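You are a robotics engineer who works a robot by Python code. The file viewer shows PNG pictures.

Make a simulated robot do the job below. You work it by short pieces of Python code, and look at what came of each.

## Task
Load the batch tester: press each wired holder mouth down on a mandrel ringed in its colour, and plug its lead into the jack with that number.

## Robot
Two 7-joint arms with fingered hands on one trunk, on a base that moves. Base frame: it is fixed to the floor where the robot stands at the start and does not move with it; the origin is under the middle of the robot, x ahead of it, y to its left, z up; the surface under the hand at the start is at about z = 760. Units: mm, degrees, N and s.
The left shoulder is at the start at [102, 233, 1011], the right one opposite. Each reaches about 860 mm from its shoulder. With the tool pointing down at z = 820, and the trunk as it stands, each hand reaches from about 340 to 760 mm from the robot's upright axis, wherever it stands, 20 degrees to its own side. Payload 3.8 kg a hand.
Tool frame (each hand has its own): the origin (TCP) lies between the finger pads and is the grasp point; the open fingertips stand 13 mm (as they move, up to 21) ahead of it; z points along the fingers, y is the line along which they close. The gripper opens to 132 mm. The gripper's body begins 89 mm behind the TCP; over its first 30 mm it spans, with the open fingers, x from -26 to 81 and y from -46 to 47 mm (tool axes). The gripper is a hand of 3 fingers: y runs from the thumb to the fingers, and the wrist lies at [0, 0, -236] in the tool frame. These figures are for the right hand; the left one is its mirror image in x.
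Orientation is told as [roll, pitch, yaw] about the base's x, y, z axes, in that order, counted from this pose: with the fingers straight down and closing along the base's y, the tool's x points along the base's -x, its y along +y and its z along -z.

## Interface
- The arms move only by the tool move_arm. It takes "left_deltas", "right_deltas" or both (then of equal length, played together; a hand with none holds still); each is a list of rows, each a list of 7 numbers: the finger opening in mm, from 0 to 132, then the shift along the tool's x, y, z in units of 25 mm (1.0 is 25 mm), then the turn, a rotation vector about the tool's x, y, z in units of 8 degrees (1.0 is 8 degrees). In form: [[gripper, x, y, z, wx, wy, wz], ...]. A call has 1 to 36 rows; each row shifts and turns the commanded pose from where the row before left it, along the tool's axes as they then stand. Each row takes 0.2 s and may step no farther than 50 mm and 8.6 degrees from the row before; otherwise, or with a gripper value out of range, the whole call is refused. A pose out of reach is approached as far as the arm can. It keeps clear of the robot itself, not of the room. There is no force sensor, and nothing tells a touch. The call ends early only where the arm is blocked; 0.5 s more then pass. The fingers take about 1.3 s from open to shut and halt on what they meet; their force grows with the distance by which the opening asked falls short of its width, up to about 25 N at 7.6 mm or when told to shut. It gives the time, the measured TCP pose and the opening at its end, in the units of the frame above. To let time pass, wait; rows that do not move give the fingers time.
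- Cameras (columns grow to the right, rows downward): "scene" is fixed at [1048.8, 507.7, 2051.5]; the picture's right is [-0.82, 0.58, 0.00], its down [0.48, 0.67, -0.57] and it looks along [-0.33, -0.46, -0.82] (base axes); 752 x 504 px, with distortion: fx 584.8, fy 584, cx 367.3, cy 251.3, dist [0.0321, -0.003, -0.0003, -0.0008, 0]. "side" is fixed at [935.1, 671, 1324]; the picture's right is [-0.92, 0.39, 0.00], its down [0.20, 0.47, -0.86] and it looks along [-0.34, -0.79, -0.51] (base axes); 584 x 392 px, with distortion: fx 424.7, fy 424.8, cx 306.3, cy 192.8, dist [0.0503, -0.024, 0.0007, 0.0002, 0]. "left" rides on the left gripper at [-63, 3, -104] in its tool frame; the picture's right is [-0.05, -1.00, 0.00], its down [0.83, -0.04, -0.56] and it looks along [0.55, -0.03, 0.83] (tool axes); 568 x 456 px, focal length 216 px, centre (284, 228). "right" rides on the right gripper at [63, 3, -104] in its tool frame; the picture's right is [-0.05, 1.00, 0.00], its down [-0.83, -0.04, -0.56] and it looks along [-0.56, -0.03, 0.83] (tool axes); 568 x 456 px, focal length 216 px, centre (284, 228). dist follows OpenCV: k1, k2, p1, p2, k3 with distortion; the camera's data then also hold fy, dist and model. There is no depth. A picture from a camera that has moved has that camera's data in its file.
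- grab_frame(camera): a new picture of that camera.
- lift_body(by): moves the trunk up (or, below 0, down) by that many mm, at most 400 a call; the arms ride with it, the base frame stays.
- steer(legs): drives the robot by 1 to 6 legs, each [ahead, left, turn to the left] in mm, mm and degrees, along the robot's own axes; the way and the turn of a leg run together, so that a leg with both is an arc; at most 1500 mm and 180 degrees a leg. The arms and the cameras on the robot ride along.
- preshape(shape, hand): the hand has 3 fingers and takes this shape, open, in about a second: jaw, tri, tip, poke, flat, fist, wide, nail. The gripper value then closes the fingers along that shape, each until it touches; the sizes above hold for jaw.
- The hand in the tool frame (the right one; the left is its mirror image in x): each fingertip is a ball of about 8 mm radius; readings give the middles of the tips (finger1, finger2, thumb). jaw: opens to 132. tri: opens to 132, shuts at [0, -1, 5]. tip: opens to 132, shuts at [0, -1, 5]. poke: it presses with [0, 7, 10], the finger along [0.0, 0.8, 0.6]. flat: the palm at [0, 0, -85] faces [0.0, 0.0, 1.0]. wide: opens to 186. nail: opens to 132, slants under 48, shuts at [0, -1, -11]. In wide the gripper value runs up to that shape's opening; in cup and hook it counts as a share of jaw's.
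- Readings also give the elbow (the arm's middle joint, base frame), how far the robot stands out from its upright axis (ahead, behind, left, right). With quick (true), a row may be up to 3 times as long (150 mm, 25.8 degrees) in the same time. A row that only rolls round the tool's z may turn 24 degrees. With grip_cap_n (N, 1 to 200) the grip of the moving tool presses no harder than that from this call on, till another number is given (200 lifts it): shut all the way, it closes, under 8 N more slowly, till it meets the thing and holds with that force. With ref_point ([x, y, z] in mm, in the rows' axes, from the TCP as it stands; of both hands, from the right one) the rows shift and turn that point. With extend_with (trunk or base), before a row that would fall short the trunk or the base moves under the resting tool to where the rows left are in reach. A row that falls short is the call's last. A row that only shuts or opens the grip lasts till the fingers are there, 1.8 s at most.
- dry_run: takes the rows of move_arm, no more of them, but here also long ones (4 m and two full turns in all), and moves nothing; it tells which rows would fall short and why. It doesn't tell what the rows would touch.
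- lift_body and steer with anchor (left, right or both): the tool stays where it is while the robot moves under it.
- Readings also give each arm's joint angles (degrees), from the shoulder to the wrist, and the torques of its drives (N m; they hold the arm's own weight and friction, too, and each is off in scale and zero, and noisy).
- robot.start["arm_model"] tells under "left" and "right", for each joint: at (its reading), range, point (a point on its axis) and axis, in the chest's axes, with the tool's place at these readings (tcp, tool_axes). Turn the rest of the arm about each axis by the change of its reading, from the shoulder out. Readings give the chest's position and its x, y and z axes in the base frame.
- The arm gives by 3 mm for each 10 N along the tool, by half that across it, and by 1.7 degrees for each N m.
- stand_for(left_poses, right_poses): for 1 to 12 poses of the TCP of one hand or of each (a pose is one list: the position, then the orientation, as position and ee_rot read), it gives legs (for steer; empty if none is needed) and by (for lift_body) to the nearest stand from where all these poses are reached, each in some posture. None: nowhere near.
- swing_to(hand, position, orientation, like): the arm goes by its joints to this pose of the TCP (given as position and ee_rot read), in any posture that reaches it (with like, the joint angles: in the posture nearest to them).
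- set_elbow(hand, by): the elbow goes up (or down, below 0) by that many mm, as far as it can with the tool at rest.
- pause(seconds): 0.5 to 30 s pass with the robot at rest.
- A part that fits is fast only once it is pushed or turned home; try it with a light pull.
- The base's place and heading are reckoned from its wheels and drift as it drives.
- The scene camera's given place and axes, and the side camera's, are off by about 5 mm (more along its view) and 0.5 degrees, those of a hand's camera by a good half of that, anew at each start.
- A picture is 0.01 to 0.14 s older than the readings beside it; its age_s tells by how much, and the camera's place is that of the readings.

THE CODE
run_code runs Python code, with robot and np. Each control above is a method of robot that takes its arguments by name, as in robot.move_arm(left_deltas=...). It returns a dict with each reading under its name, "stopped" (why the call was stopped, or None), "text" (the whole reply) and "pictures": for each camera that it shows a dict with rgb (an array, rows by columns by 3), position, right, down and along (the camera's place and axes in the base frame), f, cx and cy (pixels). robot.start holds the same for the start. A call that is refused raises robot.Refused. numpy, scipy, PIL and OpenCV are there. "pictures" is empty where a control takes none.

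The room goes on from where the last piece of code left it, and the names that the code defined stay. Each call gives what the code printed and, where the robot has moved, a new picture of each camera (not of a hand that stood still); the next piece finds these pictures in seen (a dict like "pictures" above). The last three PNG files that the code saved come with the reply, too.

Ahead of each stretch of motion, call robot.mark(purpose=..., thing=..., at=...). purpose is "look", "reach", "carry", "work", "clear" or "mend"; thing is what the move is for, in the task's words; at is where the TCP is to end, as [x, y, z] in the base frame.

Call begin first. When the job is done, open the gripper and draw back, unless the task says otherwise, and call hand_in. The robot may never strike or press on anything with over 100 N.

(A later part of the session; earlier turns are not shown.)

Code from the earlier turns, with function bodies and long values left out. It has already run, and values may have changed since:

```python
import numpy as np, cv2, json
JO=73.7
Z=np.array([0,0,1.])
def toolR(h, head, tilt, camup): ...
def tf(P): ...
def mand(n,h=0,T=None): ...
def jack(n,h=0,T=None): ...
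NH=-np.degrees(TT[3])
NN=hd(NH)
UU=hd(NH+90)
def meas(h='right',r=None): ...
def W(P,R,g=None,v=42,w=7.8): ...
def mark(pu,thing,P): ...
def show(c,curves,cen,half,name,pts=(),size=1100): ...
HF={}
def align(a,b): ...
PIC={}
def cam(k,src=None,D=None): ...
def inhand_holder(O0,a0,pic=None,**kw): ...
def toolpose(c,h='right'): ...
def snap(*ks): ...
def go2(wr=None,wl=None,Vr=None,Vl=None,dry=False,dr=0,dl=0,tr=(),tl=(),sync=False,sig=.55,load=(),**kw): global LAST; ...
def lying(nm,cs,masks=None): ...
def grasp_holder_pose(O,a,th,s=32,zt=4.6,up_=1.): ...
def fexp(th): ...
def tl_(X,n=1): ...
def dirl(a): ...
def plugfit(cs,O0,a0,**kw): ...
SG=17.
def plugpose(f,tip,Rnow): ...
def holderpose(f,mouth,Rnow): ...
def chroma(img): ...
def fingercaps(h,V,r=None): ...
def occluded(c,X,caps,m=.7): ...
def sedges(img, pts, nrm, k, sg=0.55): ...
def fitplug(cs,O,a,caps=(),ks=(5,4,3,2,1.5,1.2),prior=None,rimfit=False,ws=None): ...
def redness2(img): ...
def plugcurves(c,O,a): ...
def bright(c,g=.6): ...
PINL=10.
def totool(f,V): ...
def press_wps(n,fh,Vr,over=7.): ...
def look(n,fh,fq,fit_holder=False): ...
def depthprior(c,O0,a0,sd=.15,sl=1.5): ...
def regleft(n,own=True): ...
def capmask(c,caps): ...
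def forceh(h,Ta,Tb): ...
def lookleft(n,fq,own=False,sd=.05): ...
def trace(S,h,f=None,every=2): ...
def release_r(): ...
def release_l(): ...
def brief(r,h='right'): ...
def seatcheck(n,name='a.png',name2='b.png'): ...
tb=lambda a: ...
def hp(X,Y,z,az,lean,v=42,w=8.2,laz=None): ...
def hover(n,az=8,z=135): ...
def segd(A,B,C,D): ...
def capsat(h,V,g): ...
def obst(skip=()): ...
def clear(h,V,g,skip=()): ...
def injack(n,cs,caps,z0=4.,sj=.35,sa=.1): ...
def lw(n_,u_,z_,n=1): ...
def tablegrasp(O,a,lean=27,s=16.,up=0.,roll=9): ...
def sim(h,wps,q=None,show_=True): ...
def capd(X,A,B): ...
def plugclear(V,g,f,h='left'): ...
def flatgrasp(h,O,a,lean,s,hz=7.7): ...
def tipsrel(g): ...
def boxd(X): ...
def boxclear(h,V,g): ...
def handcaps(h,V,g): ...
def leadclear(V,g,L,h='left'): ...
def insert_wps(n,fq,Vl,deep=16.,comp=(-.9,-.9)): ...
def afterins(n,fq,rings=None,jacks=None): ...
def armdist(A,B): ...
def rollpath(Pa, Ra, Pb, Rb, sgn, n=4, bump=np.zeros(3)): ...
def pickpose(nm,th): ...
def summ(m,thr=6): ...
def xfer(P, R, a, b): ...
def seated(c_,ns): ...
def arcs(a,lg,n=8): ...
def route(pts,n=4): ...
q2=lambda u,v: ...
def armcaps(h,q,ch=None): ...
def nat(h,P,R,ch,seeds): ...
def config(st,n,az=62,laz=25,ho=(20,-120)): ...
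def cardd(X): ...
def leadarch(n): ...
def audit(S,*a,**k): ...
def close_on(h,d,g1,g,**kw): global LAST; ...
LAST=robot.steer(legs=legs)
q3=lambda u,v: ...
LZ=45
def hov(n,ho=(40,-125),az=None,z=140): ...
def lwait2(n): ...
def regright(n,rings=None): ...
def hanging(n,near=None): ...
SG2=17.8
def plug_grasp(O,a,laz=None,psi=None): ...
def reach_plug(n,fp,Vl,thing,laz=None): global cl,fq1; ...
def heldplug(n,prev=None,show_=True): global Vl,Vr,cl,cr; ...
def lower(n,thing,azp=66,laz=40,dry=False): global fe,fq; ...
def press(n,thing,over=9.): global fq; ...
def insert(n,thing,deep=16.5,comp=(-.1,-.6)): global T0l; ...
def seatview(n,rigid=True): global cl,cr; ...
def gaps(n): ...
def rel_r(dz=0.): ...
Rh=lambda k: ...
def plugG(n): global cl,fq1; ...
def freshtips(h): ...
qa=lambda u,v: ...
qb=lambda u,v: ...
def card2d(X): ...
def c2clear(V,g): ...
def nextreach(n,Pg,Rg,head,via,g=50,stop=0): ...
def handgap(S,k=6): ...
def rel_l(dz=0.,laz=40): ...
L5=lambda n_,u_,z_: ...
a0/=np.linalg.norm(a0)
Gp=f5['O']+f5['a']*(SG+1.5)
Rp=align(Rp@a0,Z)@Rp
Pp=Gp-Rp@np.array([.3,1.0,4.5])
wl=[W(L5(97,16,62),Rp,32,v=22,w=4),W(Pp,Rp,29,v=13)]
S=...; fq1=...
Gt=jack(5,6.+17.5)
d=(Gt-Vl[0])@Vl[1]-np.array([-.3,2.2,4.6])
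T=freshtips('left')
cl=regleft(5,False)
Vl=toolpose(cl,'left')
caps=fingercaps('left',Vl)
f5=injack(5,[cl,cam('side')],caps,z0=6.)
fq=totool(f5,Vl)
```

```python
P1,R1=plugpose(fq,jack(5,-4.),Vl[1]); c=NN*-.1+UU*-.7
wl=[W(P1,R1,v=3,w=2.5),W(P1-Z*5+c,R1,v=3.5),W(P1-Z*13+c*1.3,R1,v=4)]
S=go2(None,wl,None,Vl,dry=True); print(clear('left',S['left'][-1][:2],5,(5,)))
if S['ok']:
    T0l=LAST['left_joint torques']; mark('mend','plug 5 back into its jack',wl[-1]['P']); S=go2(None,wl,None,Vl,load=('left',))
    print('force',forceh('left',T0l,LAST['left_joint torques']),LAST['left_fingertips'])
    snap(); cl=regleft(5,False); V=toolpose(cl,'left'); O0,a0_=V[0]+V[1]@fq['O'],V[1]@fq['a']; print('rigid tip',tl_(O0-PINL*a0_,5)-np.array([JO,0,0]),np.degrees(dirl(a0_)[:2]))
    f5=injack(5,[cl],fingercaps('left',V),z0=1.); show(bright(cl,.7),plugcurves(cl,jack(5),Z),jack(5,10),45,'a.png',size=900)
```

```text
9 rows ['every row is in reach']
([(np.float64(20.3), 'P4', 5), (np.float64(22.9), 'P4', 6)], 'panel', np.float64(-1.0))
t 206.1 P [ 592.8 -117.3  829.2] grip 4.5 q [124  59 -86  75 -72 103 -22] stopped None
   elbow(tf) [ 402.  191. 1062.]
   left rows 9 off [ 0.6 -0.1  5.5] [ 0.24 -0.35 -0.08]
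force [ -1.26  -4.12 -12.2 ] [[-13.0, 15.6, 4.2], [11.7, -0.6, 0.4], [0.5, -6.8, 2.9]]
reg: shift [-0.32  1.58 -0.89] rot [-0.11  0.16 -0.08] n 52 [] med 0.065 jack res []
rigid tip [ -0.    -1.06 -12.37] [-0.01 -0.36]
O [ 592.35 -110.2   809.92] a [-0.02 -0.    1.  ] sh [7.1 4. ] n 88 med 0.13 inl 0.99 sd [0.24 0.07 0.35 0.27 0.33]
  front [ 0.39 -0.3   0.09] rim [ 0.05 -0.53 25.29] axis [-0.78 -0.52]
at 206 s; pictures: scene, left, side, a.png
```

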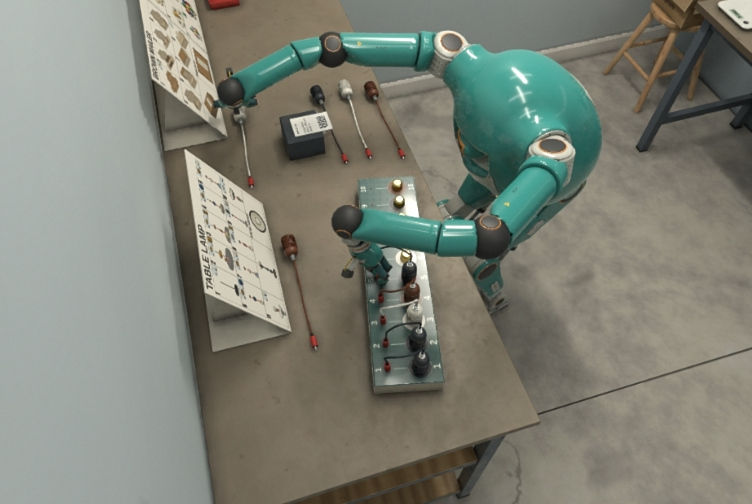

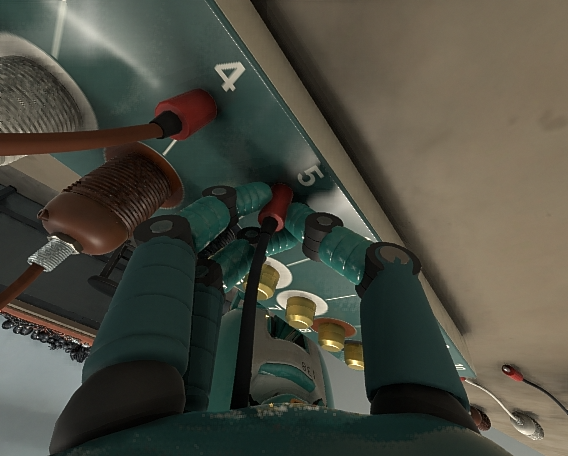

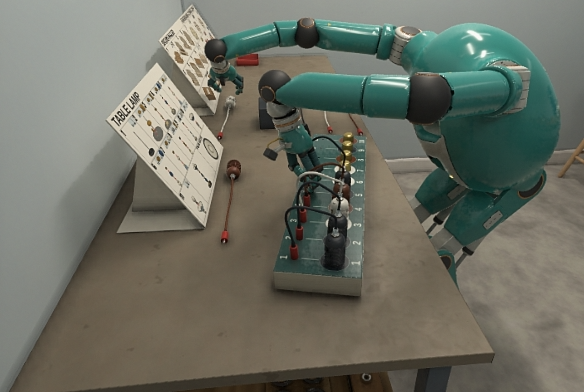

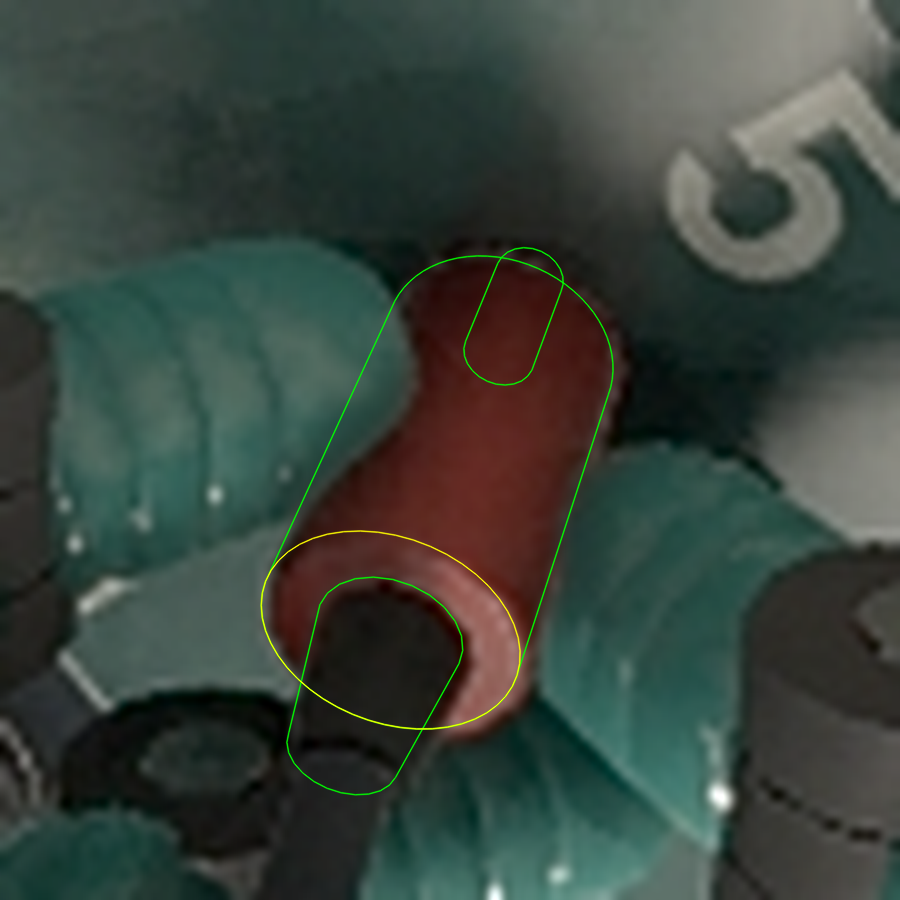

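```python
def rel_l(n,dz=-.5,fpl=None):
    P,R=meas('left'); P=P+Z*dz; fpl=fpl or fq; G=fpl['O']+SG*fpl['a']; c=R[:,1]*min(G[1],4.5); c[2]=0
    Rw=toolR('left',NH+180+LZ,15,False); Ln=lambda n_,u_,z_:mand(n,z_)+NN*n_+UU*u_
    return [W(P,R,0,v=6),W(P+Z*.4,R,24,v=10),W(P+Z*2+c,R,31,v=4),W(Ln(96,16,50),R,32,v=20),W(Ln(108,20,105),Rw,32,v=28),W(Ln(120,12,148),Rw,32,v=28)]
def lcome(n): return [W(mand(n,128)+NN*142+UU*22,toolR('left',NH+180+LZ,15,False),32,v=22,w=6),lwait2(n)]
snap(); cr=cam('right'); f=lying('W2',[cr]); HF['W2']=f
Pg,Rg,head=grasp_holder_pose(f['O'],f['a'],42); print(tf(Pg),tf(meas()[0]))
wr=[W(Pg+Z*14,Rg,50,v=16),W(Pg,Rg,50,v=10)]; wl=rel_l(5)
S=go2(wr,wl,dry=True,dr=3); audit(S,every=3,skip=(4,5)); print([clear('left',s[:2],s[2],(5,))[0][0][:2] for s in S['left'][:8]]); print([tl_(s[0],5).round() for s in S['left']])
```

```text
O [ 580.35 -909.15  779.18] a [0.35 0.94 0.  ] sh [] n 179 med 0.25 inl 0.91 sd [0.1  0.11 0.3  0.27 0.15]
  moved [-0.18 -0.52  0.52] head -110.3
[ 829.05 -656.04  783.42] [ 830.04 -645.82  835.4 ]
11 rows ['every row is in reach']
0 arms 355  | r [ 830 -646  835] q[ 123   56 -109   37 -100   94   19] card 181 lead 655 e 0 | l [600  67 825] q[124  59 -86  76 -72 102 -22] card 196 lead 75 e 0
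3 arms 355  | r [ 830 -647  832] q[ 123   56 -109   37 -100   94   20] card 181 lead 656 e 0 | l [600  71 832] q[126  59 -89  75 -70 102 -22] card 199 lead 70 e 0
6 arms 355  | r [ 829 -656  794] q[ 119   57 -108   39 -101   90   22] card 183 lead 661 e 0 | l [627  85 878] q[130  58 -89  64 -68 105 -32] card 201 lead 45 e 0
9 arms 354  | r [ 829 -656  783] q[ 118   56 -107   38 -101   89   22] card 181 lead 660 e 0 | l [644  78 951] q[136  56 -88  52 -62 110 -39] card 224 lead 64 e 0
10 arms 354  | r [ 829 -656  783] q[ 118   56 -107   38 -101   90   22] card 181 lead 660 e 0 | l [645  76 958] q[137  55 -89  50 -62 111 -40] card 226 lead 68 e 0
{'right card': 181, 'right leads': 655, 'right -err': 0, 'left card': 197, 'left leads': 44, 'left -err': 0, 'arms': 355}
[(np.float64(21.3), 'P4'), (np.float64(21.5), 'P4'), (np.float64(19.0), 'P4'), (np.float64(16.1), 'S4'), (np.float64(13.1), 'S4'), (np.float64(13.4), 'S4'), (np.float64(25.6), 'S4'), (np.float64(47.5), 'S4')]
[array([78., -6., 15.]), array([78., -6., 18.]), array([78., -6., 20.]), array([78., -3., 22.]), array([83.,  4., 32.]), array([92., 12., 47.]), array([100.,  17.,  68.]), array([106.,  19.,  94.]), array([112.,  17., 120.]), array([118.,  13., 141.]), array([120.,  12., 148.])]
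at 206 s; pictures: scene, side
```

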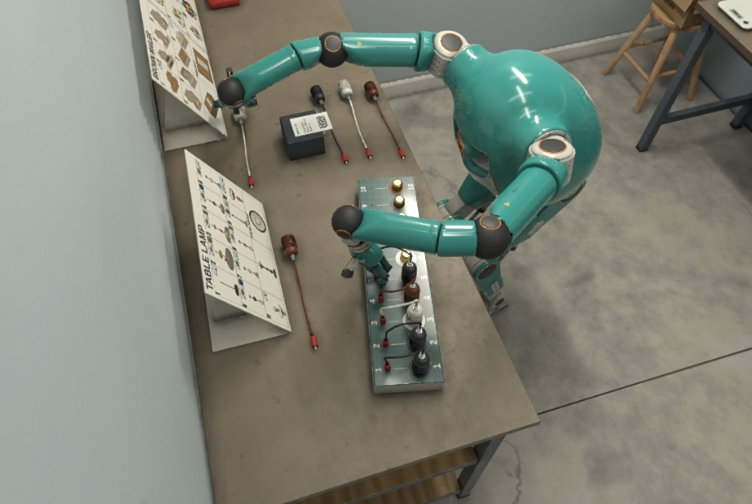

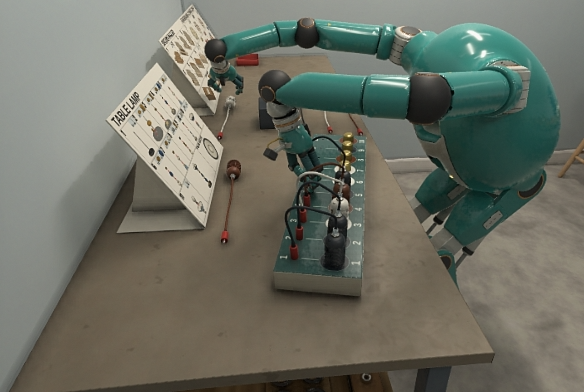

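```python
def rel_l(n,dz=-.5,fpl=None):
    P,R=meas('left'); P=P+Z*dz; fpl=fpl or fq; G=fpl['O']+SG*fpl['a']; c=R[:,1]*min(G[1],4.5); c[2]=0
    Rw=toolR('left',NH+180+LZ,12,False); Ln=lambda n_,u_,z_:mand(n,z_)+NN*n_+UU*u_
    return [W(P,R,0,v=8),W(P+c*.3,R,24,v=10),W(P+Z*1.5+c,R,31,v=2.2),W(Ln(96,16,50),R,32,v=20),W(Ln(108,20,105),Rw,32,v=28),W(Ln(120,12,145),Rw,32,v=28)]
wl=rel_l(5); S=go2(wr,wl,dry=True,dr=3)
if S['ok']:
    mark('reach','white wired holder',Pg); S=go2(wr,wl,dr=3)
    snap(); f=inhand_holder(fexp(42)['O'],fexp(42)['a'],pic=PIC['right'],sa=.03,name='c.png')
    cl=regleft(6); sd=cam('side'); f5=injack(5,[cl,sd,cam('scene')],fingercaps('left',toolpose(cl,'left')),z0=1.)
    show(bright(sd,.7),sum([plugcurves(sd,jack(k),Z)[:1] for k in (3,4,5)],[]),jack(4,12),26,'a.png',size=780)
    show(bright(cl,.7),seated(cl,(4,5)),jack(5,10)-NN*30,70,'b.png',size=840)
```

```text
11 rows ['every row is in reach']
t 208.7 P [ 593.1 -875.1  781.9] grip 49.9 q [ 119   56 -109   39 -100   89   23] stopped None
   elbow(tf) [ 549. -542. 1026.]
   right rows 11 off [ 1.3  0.9 -1.5] [-0.15 -0.1  -0.02]
t 208.7 P [ 638.9 -122.5  954.6] grip 32.3 q [136  56 -85  54 -65 110 -37] stopped None
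   elbow(tf) [ 406.  162. 1120.]
   left rows 11 off [ 1.   0.3 -0.2] [-0.1   0.39  0.19]
O [25.12 -0.62 26.73] a [-0.73 -0.   -0.68] sh [] n 258 med 0.38 inl 0.76 sd [0.21 0.08 0.25 0.37 0.53]
theta 43.0 G [ 1.71 -0.68  4.92]
reg: shift [ 0.69  0.56 -0.85] rot [-0.04  0.15  0.03] n 56 [6, 6, 6, 6] med 0.09 jack res [-0.01 -0.11 -0.01 -0.11 -0.01 -0.11 -0.01 -0.11]
O [ 592.42 -109.36  811.09] a [0.06 0.03 1.  ] sh [7.1 4. ] n 76 med 0.15 inl 1.0 sd [0.26 0.13 0.66 0.63 0.9 ]
  front [0.03 0.45 1.26] rim [ 1.03  1.94 26.4 ] axis [2.27 3.39]
at 209 s; pictures: scene, right, left, side, c.png, a.png, b.png
```

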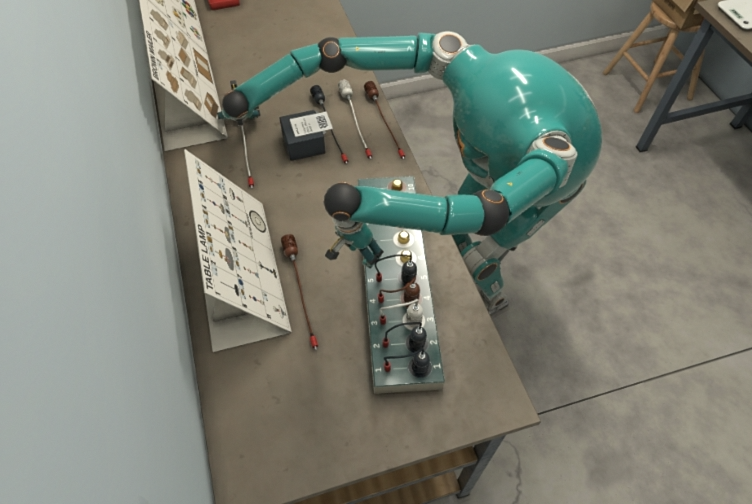

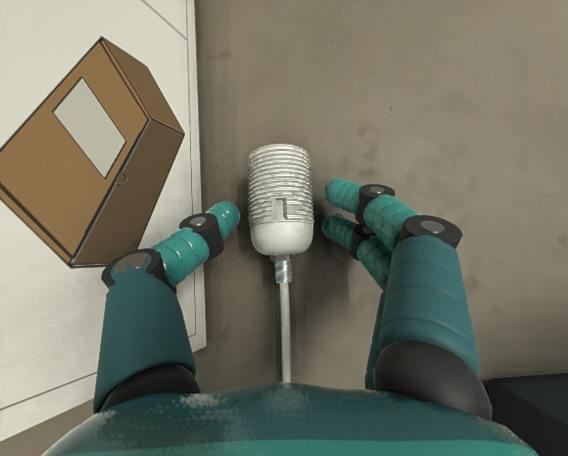

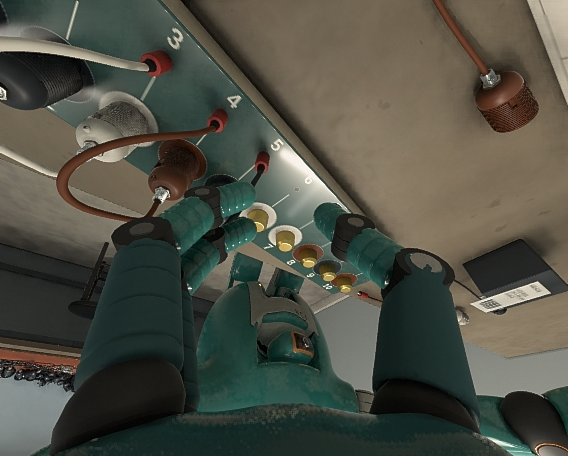

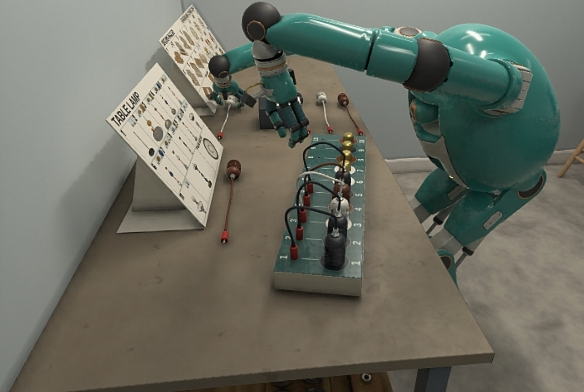

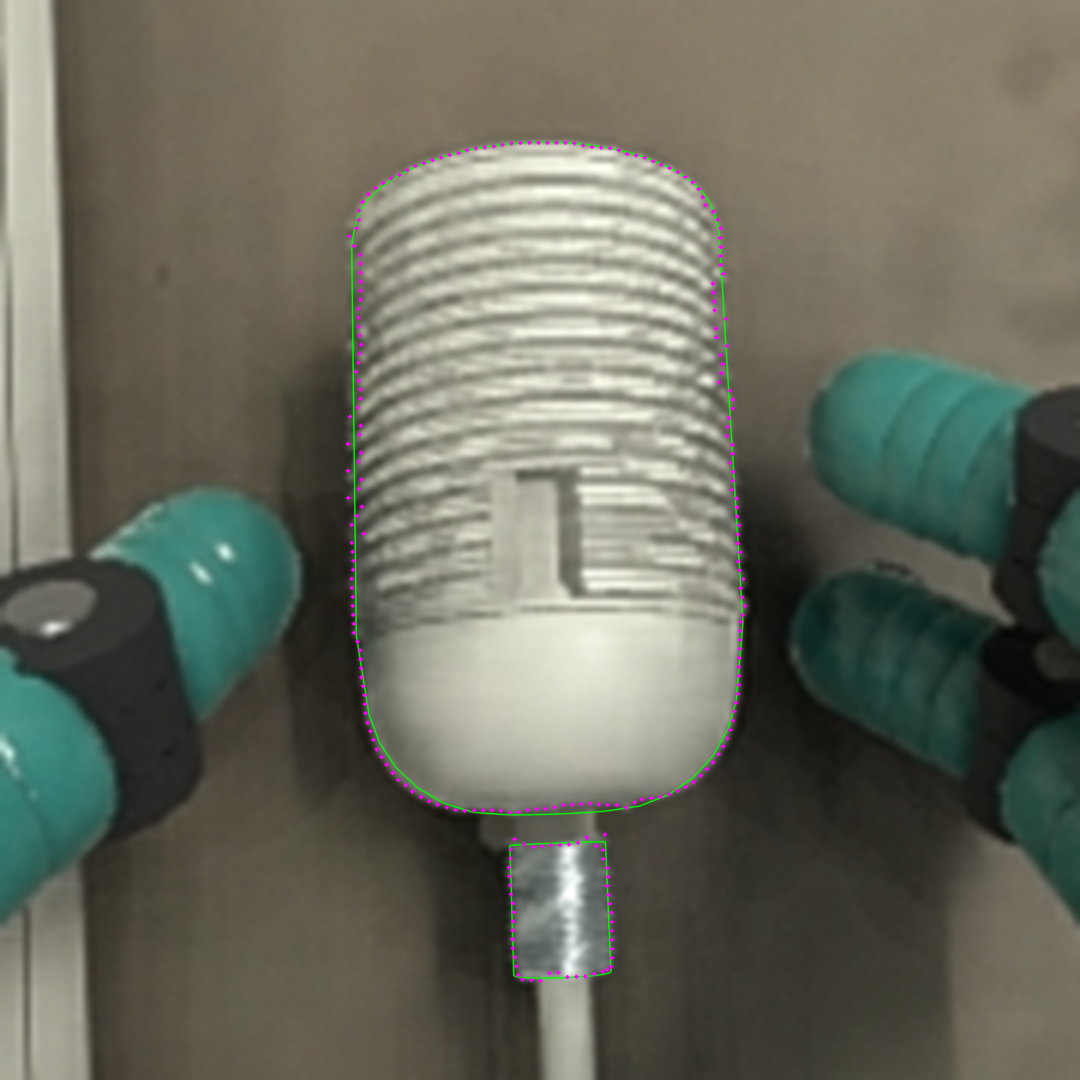

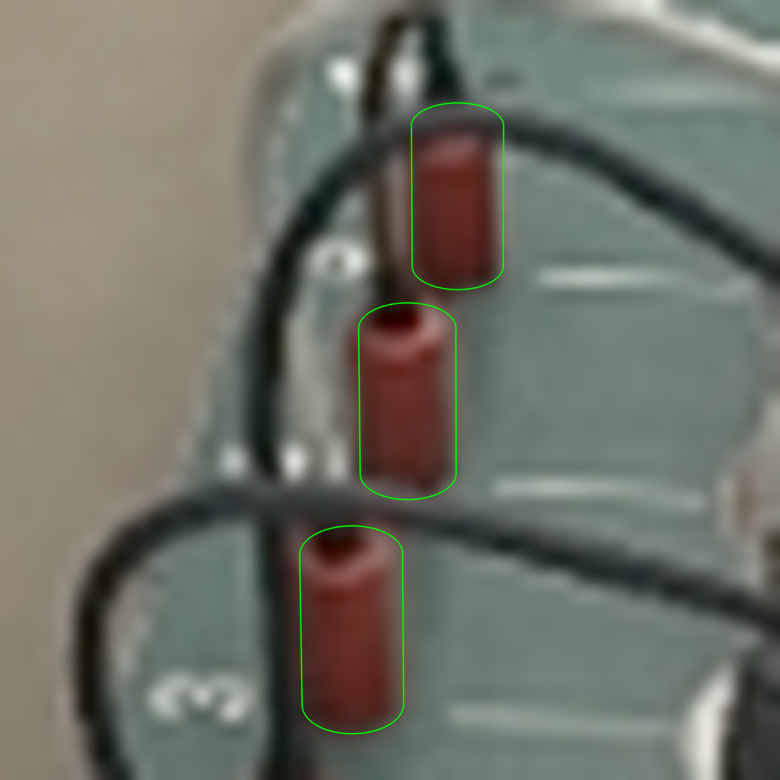

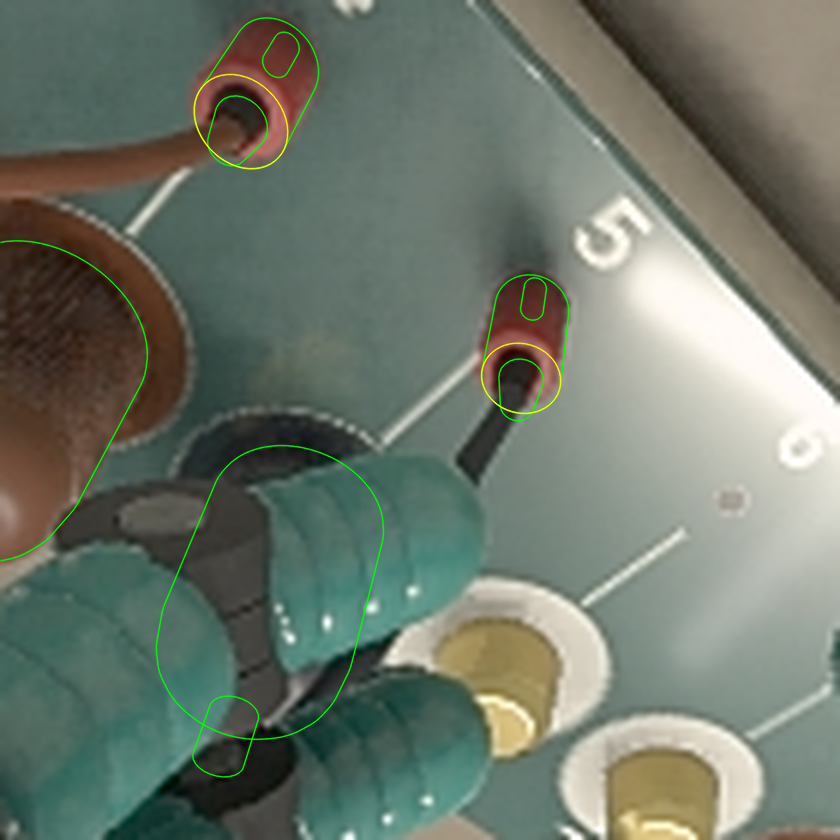

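```python
G=f['O']+32*f['a']; d=G-np.array([-.3,.5,4.7]); print(d)
close_on('right',d,44,20,grip_cap_n=13)
snap(); f=inhand_holder(fexp(42)['O'],fexp(42)['a'],pic=PIC['right'],sa=.03); fe=dict(O=f['O'],a=f['a']); P,R=meas()
wr=[W(P+Z*30,R,v=18),hp(812,-655,905,88,72,v=42),hp(775,-560,995,80,38,v=44),hp(655,-300,997,64,8,v=44),hov(6)]; wl=lcome(6)
S=go2(wr,wl,dry=True,sig=1.7,dl=6); qs=audit(S,f=fe,every=3); print([c2clear(s[:2],32) for s in S['right'][:10]]); print([leadclear(s[:2],s[2],leadarch(5))[0] for s in S['left'][5:18]])
```

```text
[ 2.01 -1.18  0.22]
t 210.1 P [ 592.9 -877.7  782.7] grip 33.1 q [ 118   56 -109   38 -100   89   22] stopped None
   elbow(tf) [ 550. -539. 1023.]
   [[13.0, 22.8, 5.0], [-11.8, 23.6, 4.6], [0.2, -24.1, 2.8]]
O [22.67  0.17 25.19] a [-0.73  0.   -0.68] sh [] n 257 med 0.43 inl 0.77 sd [0.25 0.09 0.32 0.39 0.6 ]
theta 42.9 G [-0.76  0.22  3.4 ]
29 rows ['every row is in reach']
0 arms 354  | r [ 829 -691  782] q[ 119   56 -109   37 -100   89   22] card 182 lead 548 e 0 | l [646  76 954] q[136  56 -86  54 -65 109 -38] card 228 lead 21 e 0
3 arms 354  | r [ 826 -685  813] q[ 122   60 -107   41  -99   92   21] card 196 lead 559 e 0 | l [646  76 954] q[137  56 -88  54 -63 108 -38] card 228 lead 21 e 0
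6 arms 353  | r [ 811 -653  889] q[ 132   66 -101   44  -92   99   17] card 253 lead 571 e 0 | l [646  74 954] q[138  56 -91  54 -62 107 -38] card 227 lead 19 e 0
9 arms 352  | r [ 786 -592  957] q[139  71 -93  44 -79 106  20] card 274 lead 574 e 0 | l [648  48 942] q[138  54 -92  55 -59 105 -36] card 218 lead 14 e 0
12 arms 352  | r [ 745 -498  990] q[141  81 -86  65 -65 100  43] card 258 lead 548 e 0 | l [638  14 911] q[137  54 -93  63 -57 100 -30] card 209 lead 16 e 0
15 arms 325  | r [ 691 -380  995] q[140  89 -81  93 -60  80  71] card 247 lead 434 e 0 | l [629   6 895] q[136  55 -94  68 -57  97 -28] card 209 lead 14 e 0
18 arms 233  | r [ 638 -278  989] q[141  88 -79 113 -68  63  97] card 278 lead 333 e 0 | l [629   6 895] q[136  55 -94  68 -57  97 -28] card 209 lead 14 e 0
21 arms 167  | r [ 590 -201  974] q[142  80 -79 124 -82  56 123] card 314 lead 255 e 0 | l [629   6 895] q[136  55 -94  68 -56  97 -28] card 209 lead 14 e 0
24 arms 125  | r [ 546 -134  958] q[144  68 -79 130 -98  58 147] card 345 lead 194 e 0 | l [629   6 895] q[136  55 -95  68 -56  97 -28] card 209 lead 14 e 0
27 arms 112  | r [ 525 -102  951] q[ 143   60  -77  130 -105   61  157] card 360 lead 168 e 0 | l [629   6 895] q[137  55 -95  68 -56  96 -28] card 209 lead 14 e 0
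28 arms 111  | r [523 -98 950] q[ 142   59  -76  130 -105   62  158] card 361 lead 165 e 0 | l [629   6 895] q[137  55 -95  68 -56  96 -28] card 209 lead 14 e 0
{'right card': 182, 'right leads': 166, 'right -err': 0, 'left card': 209, 'left leads': 14, 'left -err': 0, 'arms': 112}
[np.float64(16.1), np.float64(19.0), np.float64(25.2), np.float64(36.2), np.float64(52.3), np.float64(72.6), np.float64(94.8), np.float64(116.3), np.float64(137.1), np.float64(157.6)]
[21.0, 19.7, 17.3, 14.4, 14.7, 13.7, 13.8, 16.5, 15.9, 15.8, 14.1, 14.1, 14.1]
at 210 s; pictures: scene, right, side, a.png
```

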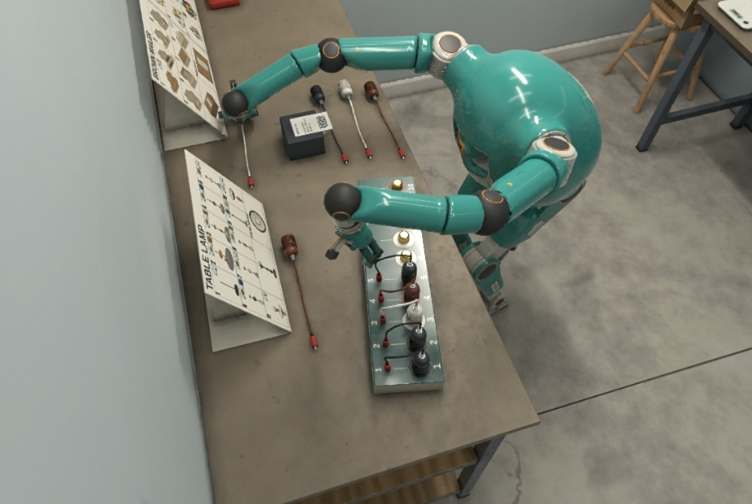

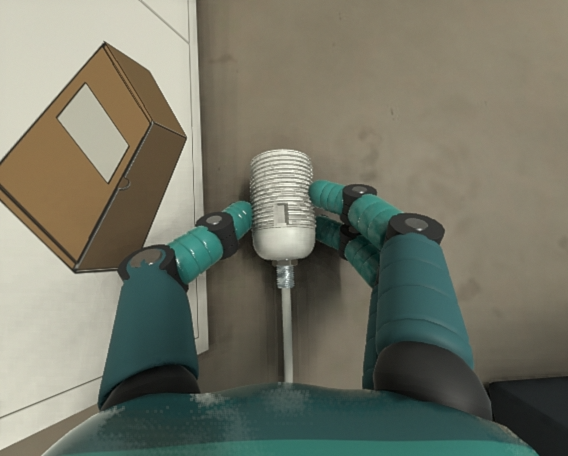

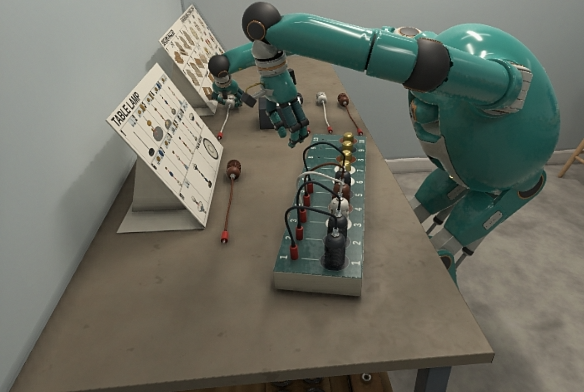

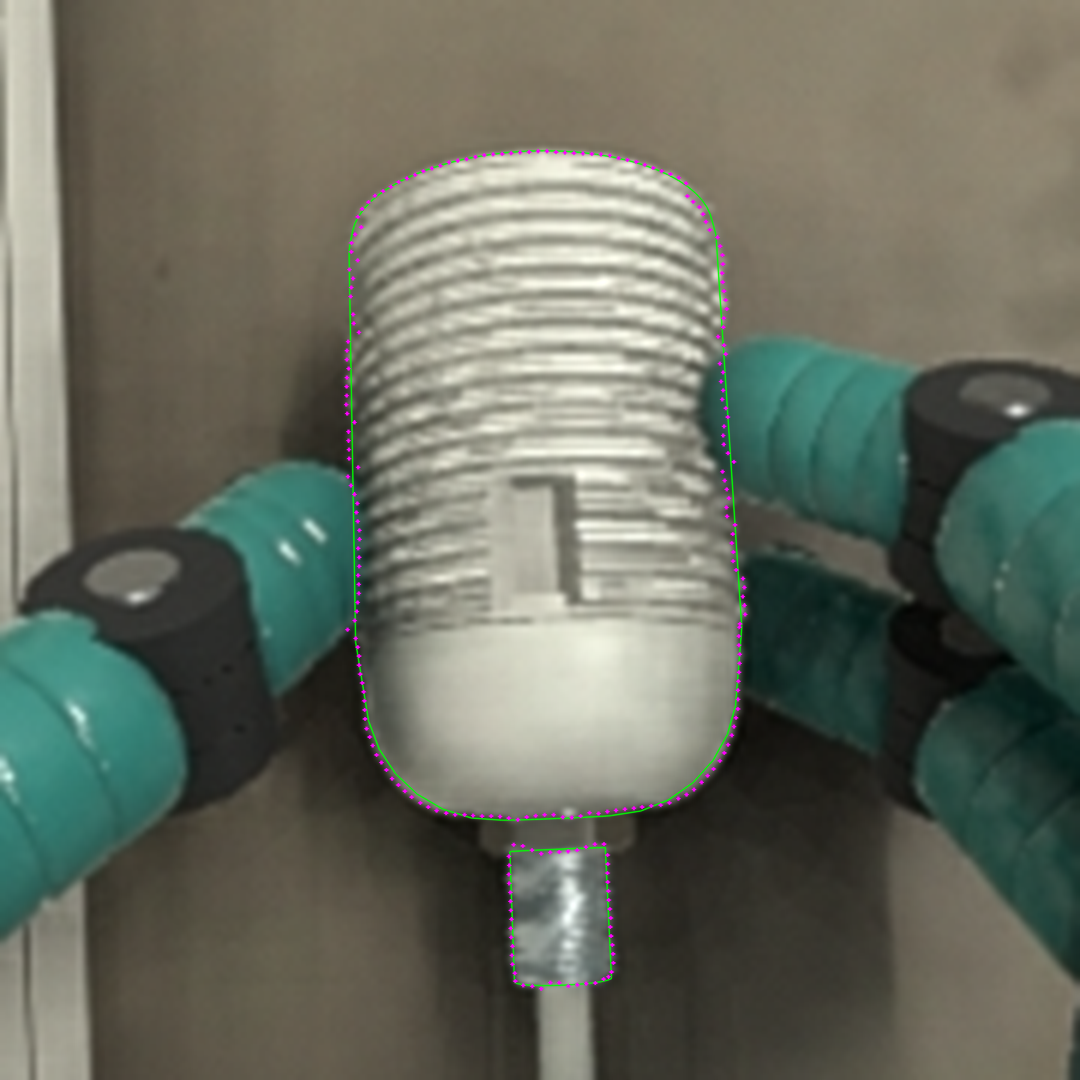

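```python
def lwait2(n): return W(mand(n,85)+NN*122+UU*(-6),toolR('left',NH+180+LZ,15,False),32,v=22,w=6)
def lcome(n): return [W(mand(n,140)+NN*156+UU*22,toolR('left',NH+180+LZ,13,False),32,v=22,w=6),lwait2(n)]
wl=lcome(6); S=go2(wr,wl,dry=True,sig=1.7,dl=4); print([leadclear(s[:2],s[2],leadarch(5))[0] for s in S['left'][3:18]])
if S['ok']:
    mark('carry','white wired holder to mandrel 6',wr[-1]['P']); S=go2(wr,wl,sig=1.7,dl=4); print(LAST['right_fingertips'])
    snap(); f=inhand_holder(fe['O'],fe['a'],pic=PIC['right'],name='d.png'); fe=dict(O=f['O'],a=f['a'])
    fp,Vl,Vr=hanging(6,near=mand(6,42)+NN*66-UU*45)
```

```text
29 rows ['every row is in reach']
[21.0, 20.6, 19.8, 19.6, 22.1, 26.9, 26.2, 25.2, 25.3, 23.1, 22.0, 19.9, 18.5, 18.5, 18.5]
t 216.4 P [ 468.2 -253.2  985.2] grip 32.0 q [ 149   60  -84  130 -104   56  159] stopped None
   elbow(tf) [ 503. -533. 1179.]
   right rows 29 off [1.5 0.6 1.6] [-0.11  0.51 -0.04]
t 216.4 P [ 600.2 -192.1  894.9] grip 32.3 q [130  55 -83  69 -63 101 -24] stopped None
   elbow(tf) [ 417.  165. 1091.]
   left rows 29 off [ 0.2 -1.1  0.1] [-0.09 -0.02  0.11]
[[13.0, 22.8, 5.0], [-11.8, 23.6, 4.6], [-0.1, -24.2, 3.8]]
O [21.44  0.53 27.01] a [-0.76 -0.01 -0.65] sh [] n 252 med 0.53 inl 0.65 sd [0.25 0.08 0.33 0.43 0.54]
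theta 40.4 G [-2.92  0.31  6.26]
reg: shift [ 1.   -0.45 -0.77] rot [-0.06 -0.01 -0.1 ] n 87 [6, 7, 6, 6, 6] med 0.095 jack res [ 0.06 -0.02 -0.   -0.13  0.06 -0.02  0.06 -0.02  0.06 -0.02]
reg: shift [-0.61  1.1  -0.45] rot [-0.01  0.09 -0.11] n 36 [6, 7, 8] med 0.125 jack res [-0.11 -0.07  0.05 -0.12  0.05 -0.31]
blob [ 96.43 -63.02  36.69] [0.2 9.  0.2 9. ]
O [ 551.32 -226.01  837.99] a [-0.08 -0.02  1.  ] sh [7.1 4. ] n 114 med 0.35 inl 0.75 sd [0.37 0.19 0.33 1.19 0.88]
front [ 97.92 -60.89  28.16] radial 86.0 az 46.0 drop -113.0 axis [-3.37 -3.51]
at 220 s; pictures: scene, right, left, side, a.png, b.png, c.png
```

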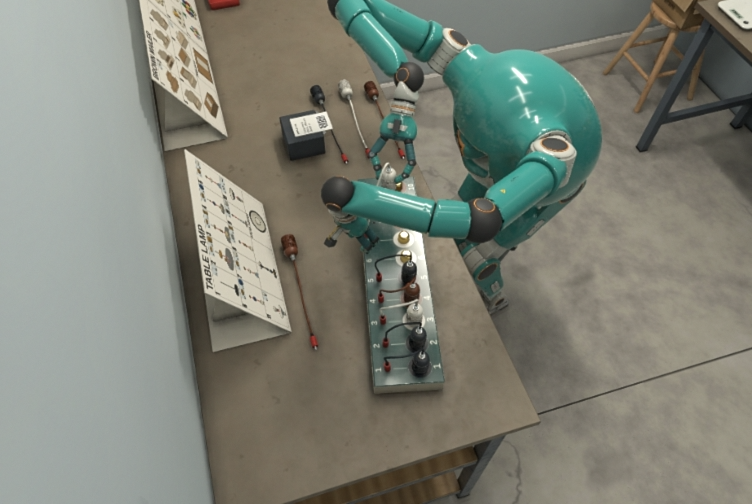

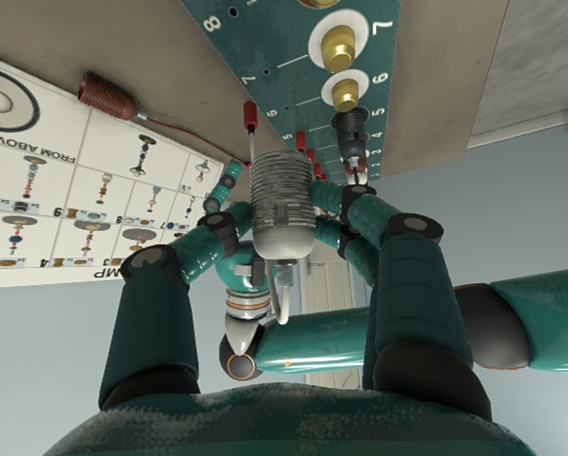

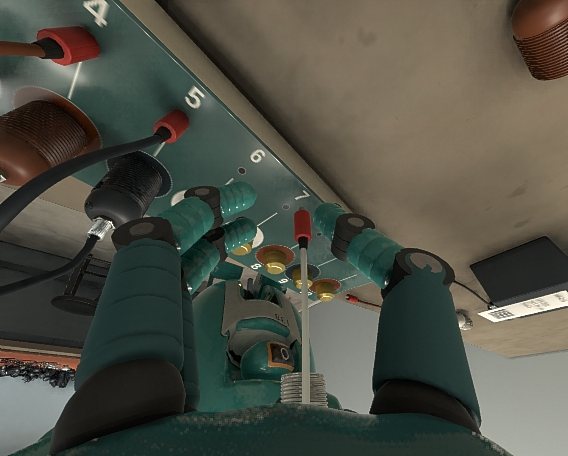

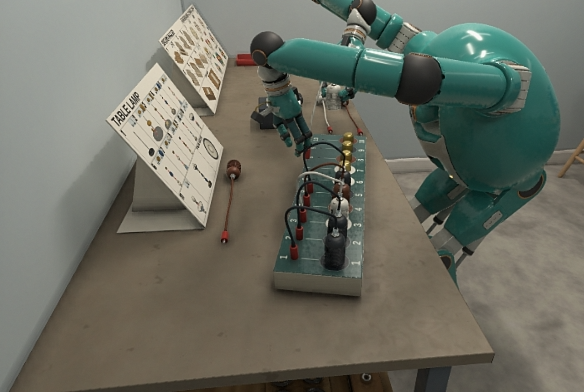

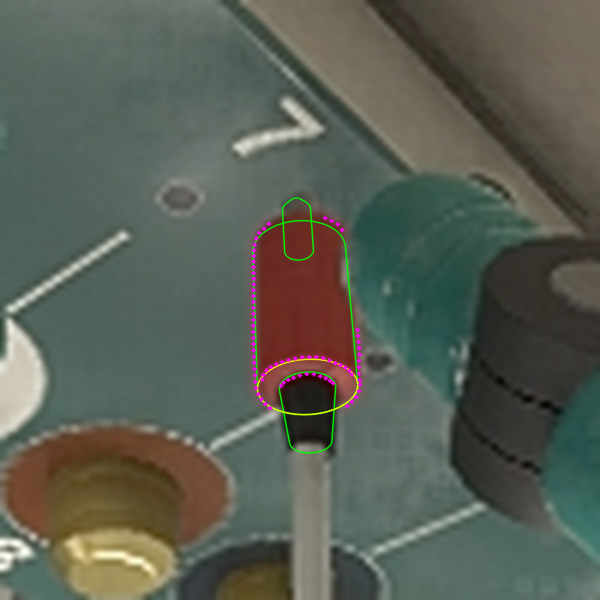

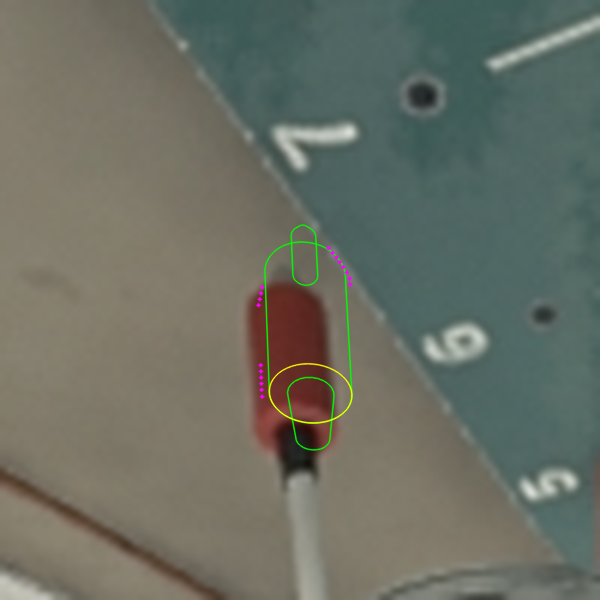

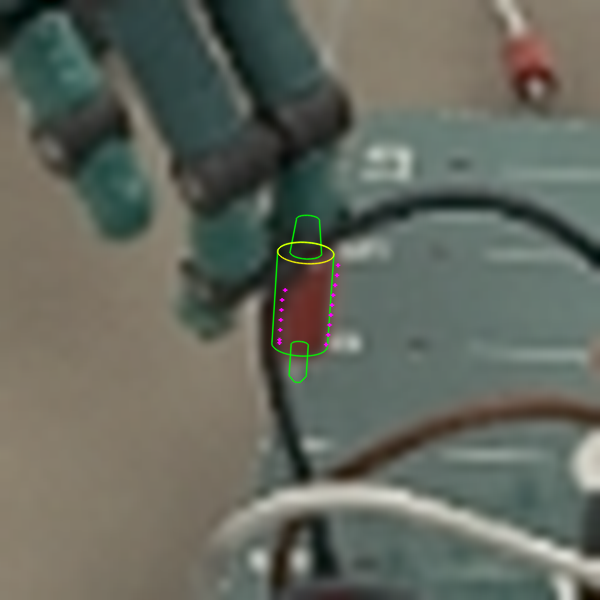

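```python
fp,Vl,Vr=hanging(6,near=mand(6,40)+NN*97-UU*58)
f=inhand_holder(fexp(42)['O'],fexp(42)['a'],pic=PIC['right'],name='d.png')
fp,Vl,Vr=hanging(6,near=mand(6,40)+NN*97-UU*58)
```

```text
reg: shift [ 1.02 -0.44 -0.77] rot [-0.06 -0.01 -0.1 ] n 85 [6, 7, 6, 6, 6] med 0.1 jack res [ 0.06 -0.03  0.01 -0.1   0.06 -0.03  0.06 -0.03  0.06 -0.03]
reg: shift [-0.58  1.14 -0.5 ] rot [-0.01  0.09 -0.12] n 36 [6, 7, 8] med 0.135 jack res [-0.08 -0.08  0.02 -0.11  0.07 -0.3 ]
blob [ 96.46 -56.9   41.1 ] [0.  0.  1.9 9. ]
O [ 553.27 -221.41  840.63] a [-0.1  -0.02  0.99] sh [7.1 4. ] n 174 med 0.17 inl 0.96 sd [0.18 0.11 0.12 0.54 0.38]
front [ 97.26 -55.93  30.8 ] radial 89.0 az 48.0 drop -110.0 axis [-4.11 -3.79]
O [23.55  0.97 23.62] a [-0.82 -0.01 -0.57] sh [] n 247 med 0.63 inl 0.58 sd [0.31 0.1  0.46 0.53 0.58]
theta 34.9 G [-2.7   0.5   5.33]
reg: shift [ 1.03 -0.44 -0.79] rot [-0.05 -0.01 -0.1 ] n 86 [6, 7, 6, 6, 6] med 0.105 jack res [ 0.06 -0.03  0.01 -0.1   0.06 -0.03  0.06 -0.03  0.06 -0.03]
reg: shift [-0.58  1.11 -0.47] rot [-0.02  0.09 -0.11] n 36 [6, 7, 8] med 0.12 jack res [-0.09 -0.09  0.04 -0.11  0.06 -0.29]
blob [ 96.37 -56.98  40.97] [0.1 0.1 1.8 9. ]
O [ 553.28 -221.45  840.66] a [-0.09 -0.02  0.99] sh [7.1 4. ] n 174 med 0.16 inl 0.96 sd [0.18 0.11 0.12 0.54 0.37]
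front [ 97.28 -55.96  30.83] radial 89.0 az 48.0 drop -110.0 axis [-4.12 -3.63]
at 220 s; pictures: a.png, b.png, c.png
```

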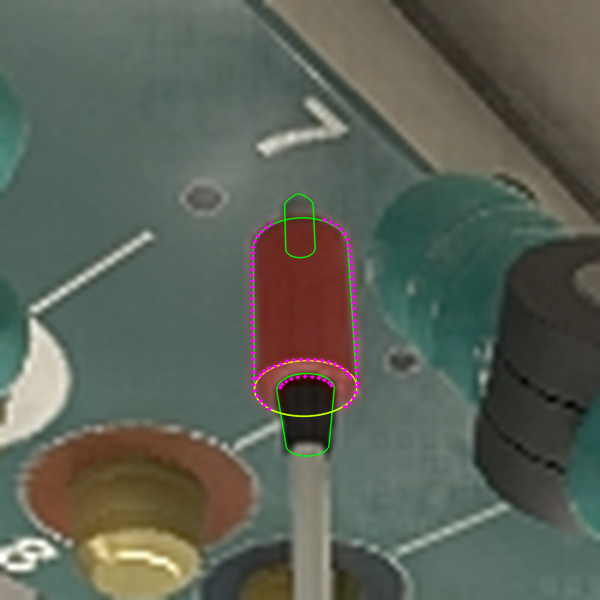

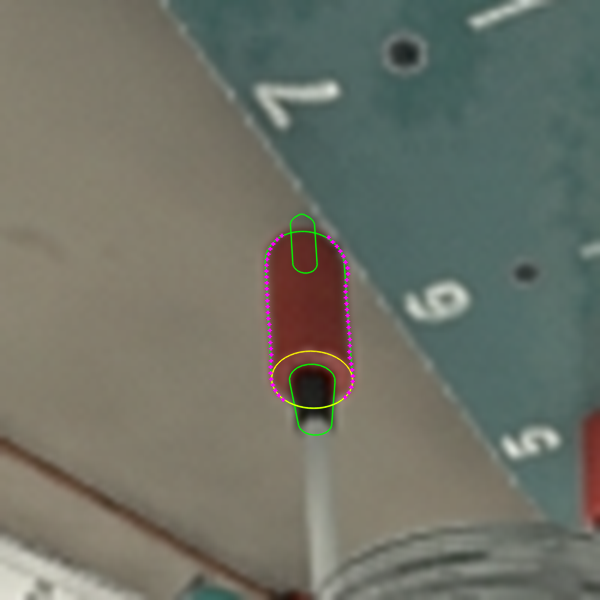

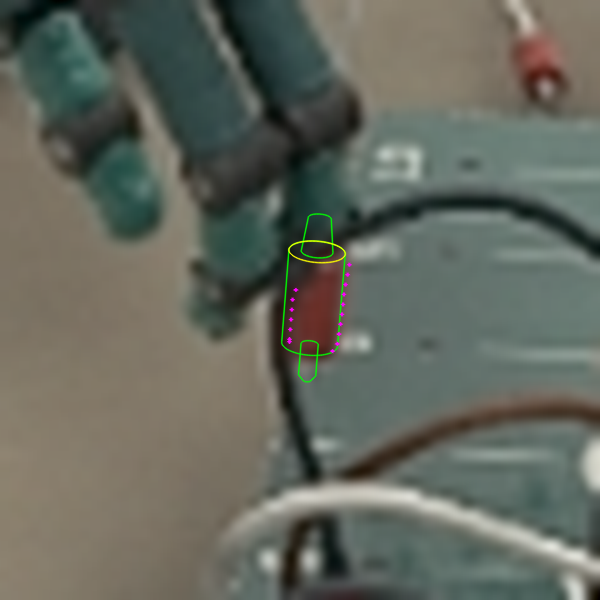

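```python
reach_plug(6,fp,Vl,'plug of the white holder\'s lead'); G0=fq1['O']+SG2*fq1['a']
f=inhand_holder(fexp(42)['O'],fexp(42)['a'],pic=PIC['right'],name='c.png')
```

```text
6 rows ['every row is in reach']
0 arms 105  | l [628  -6 892] q[130  54 -84  68 -62 101 -24] card 207 lead 20 e 0
4 arms 81  | l [600 -44 863] q[128  53 -85  72 -55  98 -20] card 204 lead 47 e 0
5 arms 79  | l [598 -45 862] q[128  53 -85  73 -55  97 -20] card 205 lead 49 e 0
{'left card': 198, 'left leads': 20, 'left -err': 0, 'arms': 80}
([(np.float64(61.0), 'M7', 0), (np.float64(68.1), 'S5', 5)], 'panel', np.float64(34.7))
t 221.6 P [ 555.5 -222.7  861.6] grip 30.3 q [126  53 -82  73 -57  99 -19] stopped None
   elbow(tf) [ 422.  161. 1070.]
   left rows 6 off [-0.4  0.8 -0.4] [-0.02  0.13 -0.23]
reg: shift [ 0.16  0.59 -0.12] rot [-0.01  0.09  0.04] n 58 [6, 7, 6, 6, 6] med 0.16 jack res [-0.01 -0.02 -0.36 -0.3  -0.01 -0.02 -0.01 -0.02 -0.01 -0.02]
reg: shift [-0.61  1.11 -0.44] rot [-0.01  0.08 -0.11] n 36 [6, 7, 8] med 0.115 jack res [-0.12 -0.09  0.01 -0.12  0.07 -0.31]
O [ 550.85 -219.44  839.58] a [-0.09 -0.04  1.  ] sh [7.1 4. ] n 202 med 0.24 inl 0.99 sd [0.17 0.07 0.13 0.35 0.34]
G [1.93 3.39 5.82] [ 0.48 -0.02 -0.88]
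   tip s 11.3 out -12.1 lat 19.3 dist 22.7
   tip s 22.8 out 8.6 lat 19.7 dist 21.5
   tip s 18.8 out -1.8 lat -28.5 dist 28.5
O [22.27  0.62 26.22] a [-0.74 -0.01 -0.67] sh [] n 255 med 0.48 inl 0.73 sd [0.23 0.07 0.29 0.4  0.56]
theta 42.2 G [-1.44  0.41  4.73]
at 222 s; pictures: scene, left, side, a.png, b.png, c.png
```

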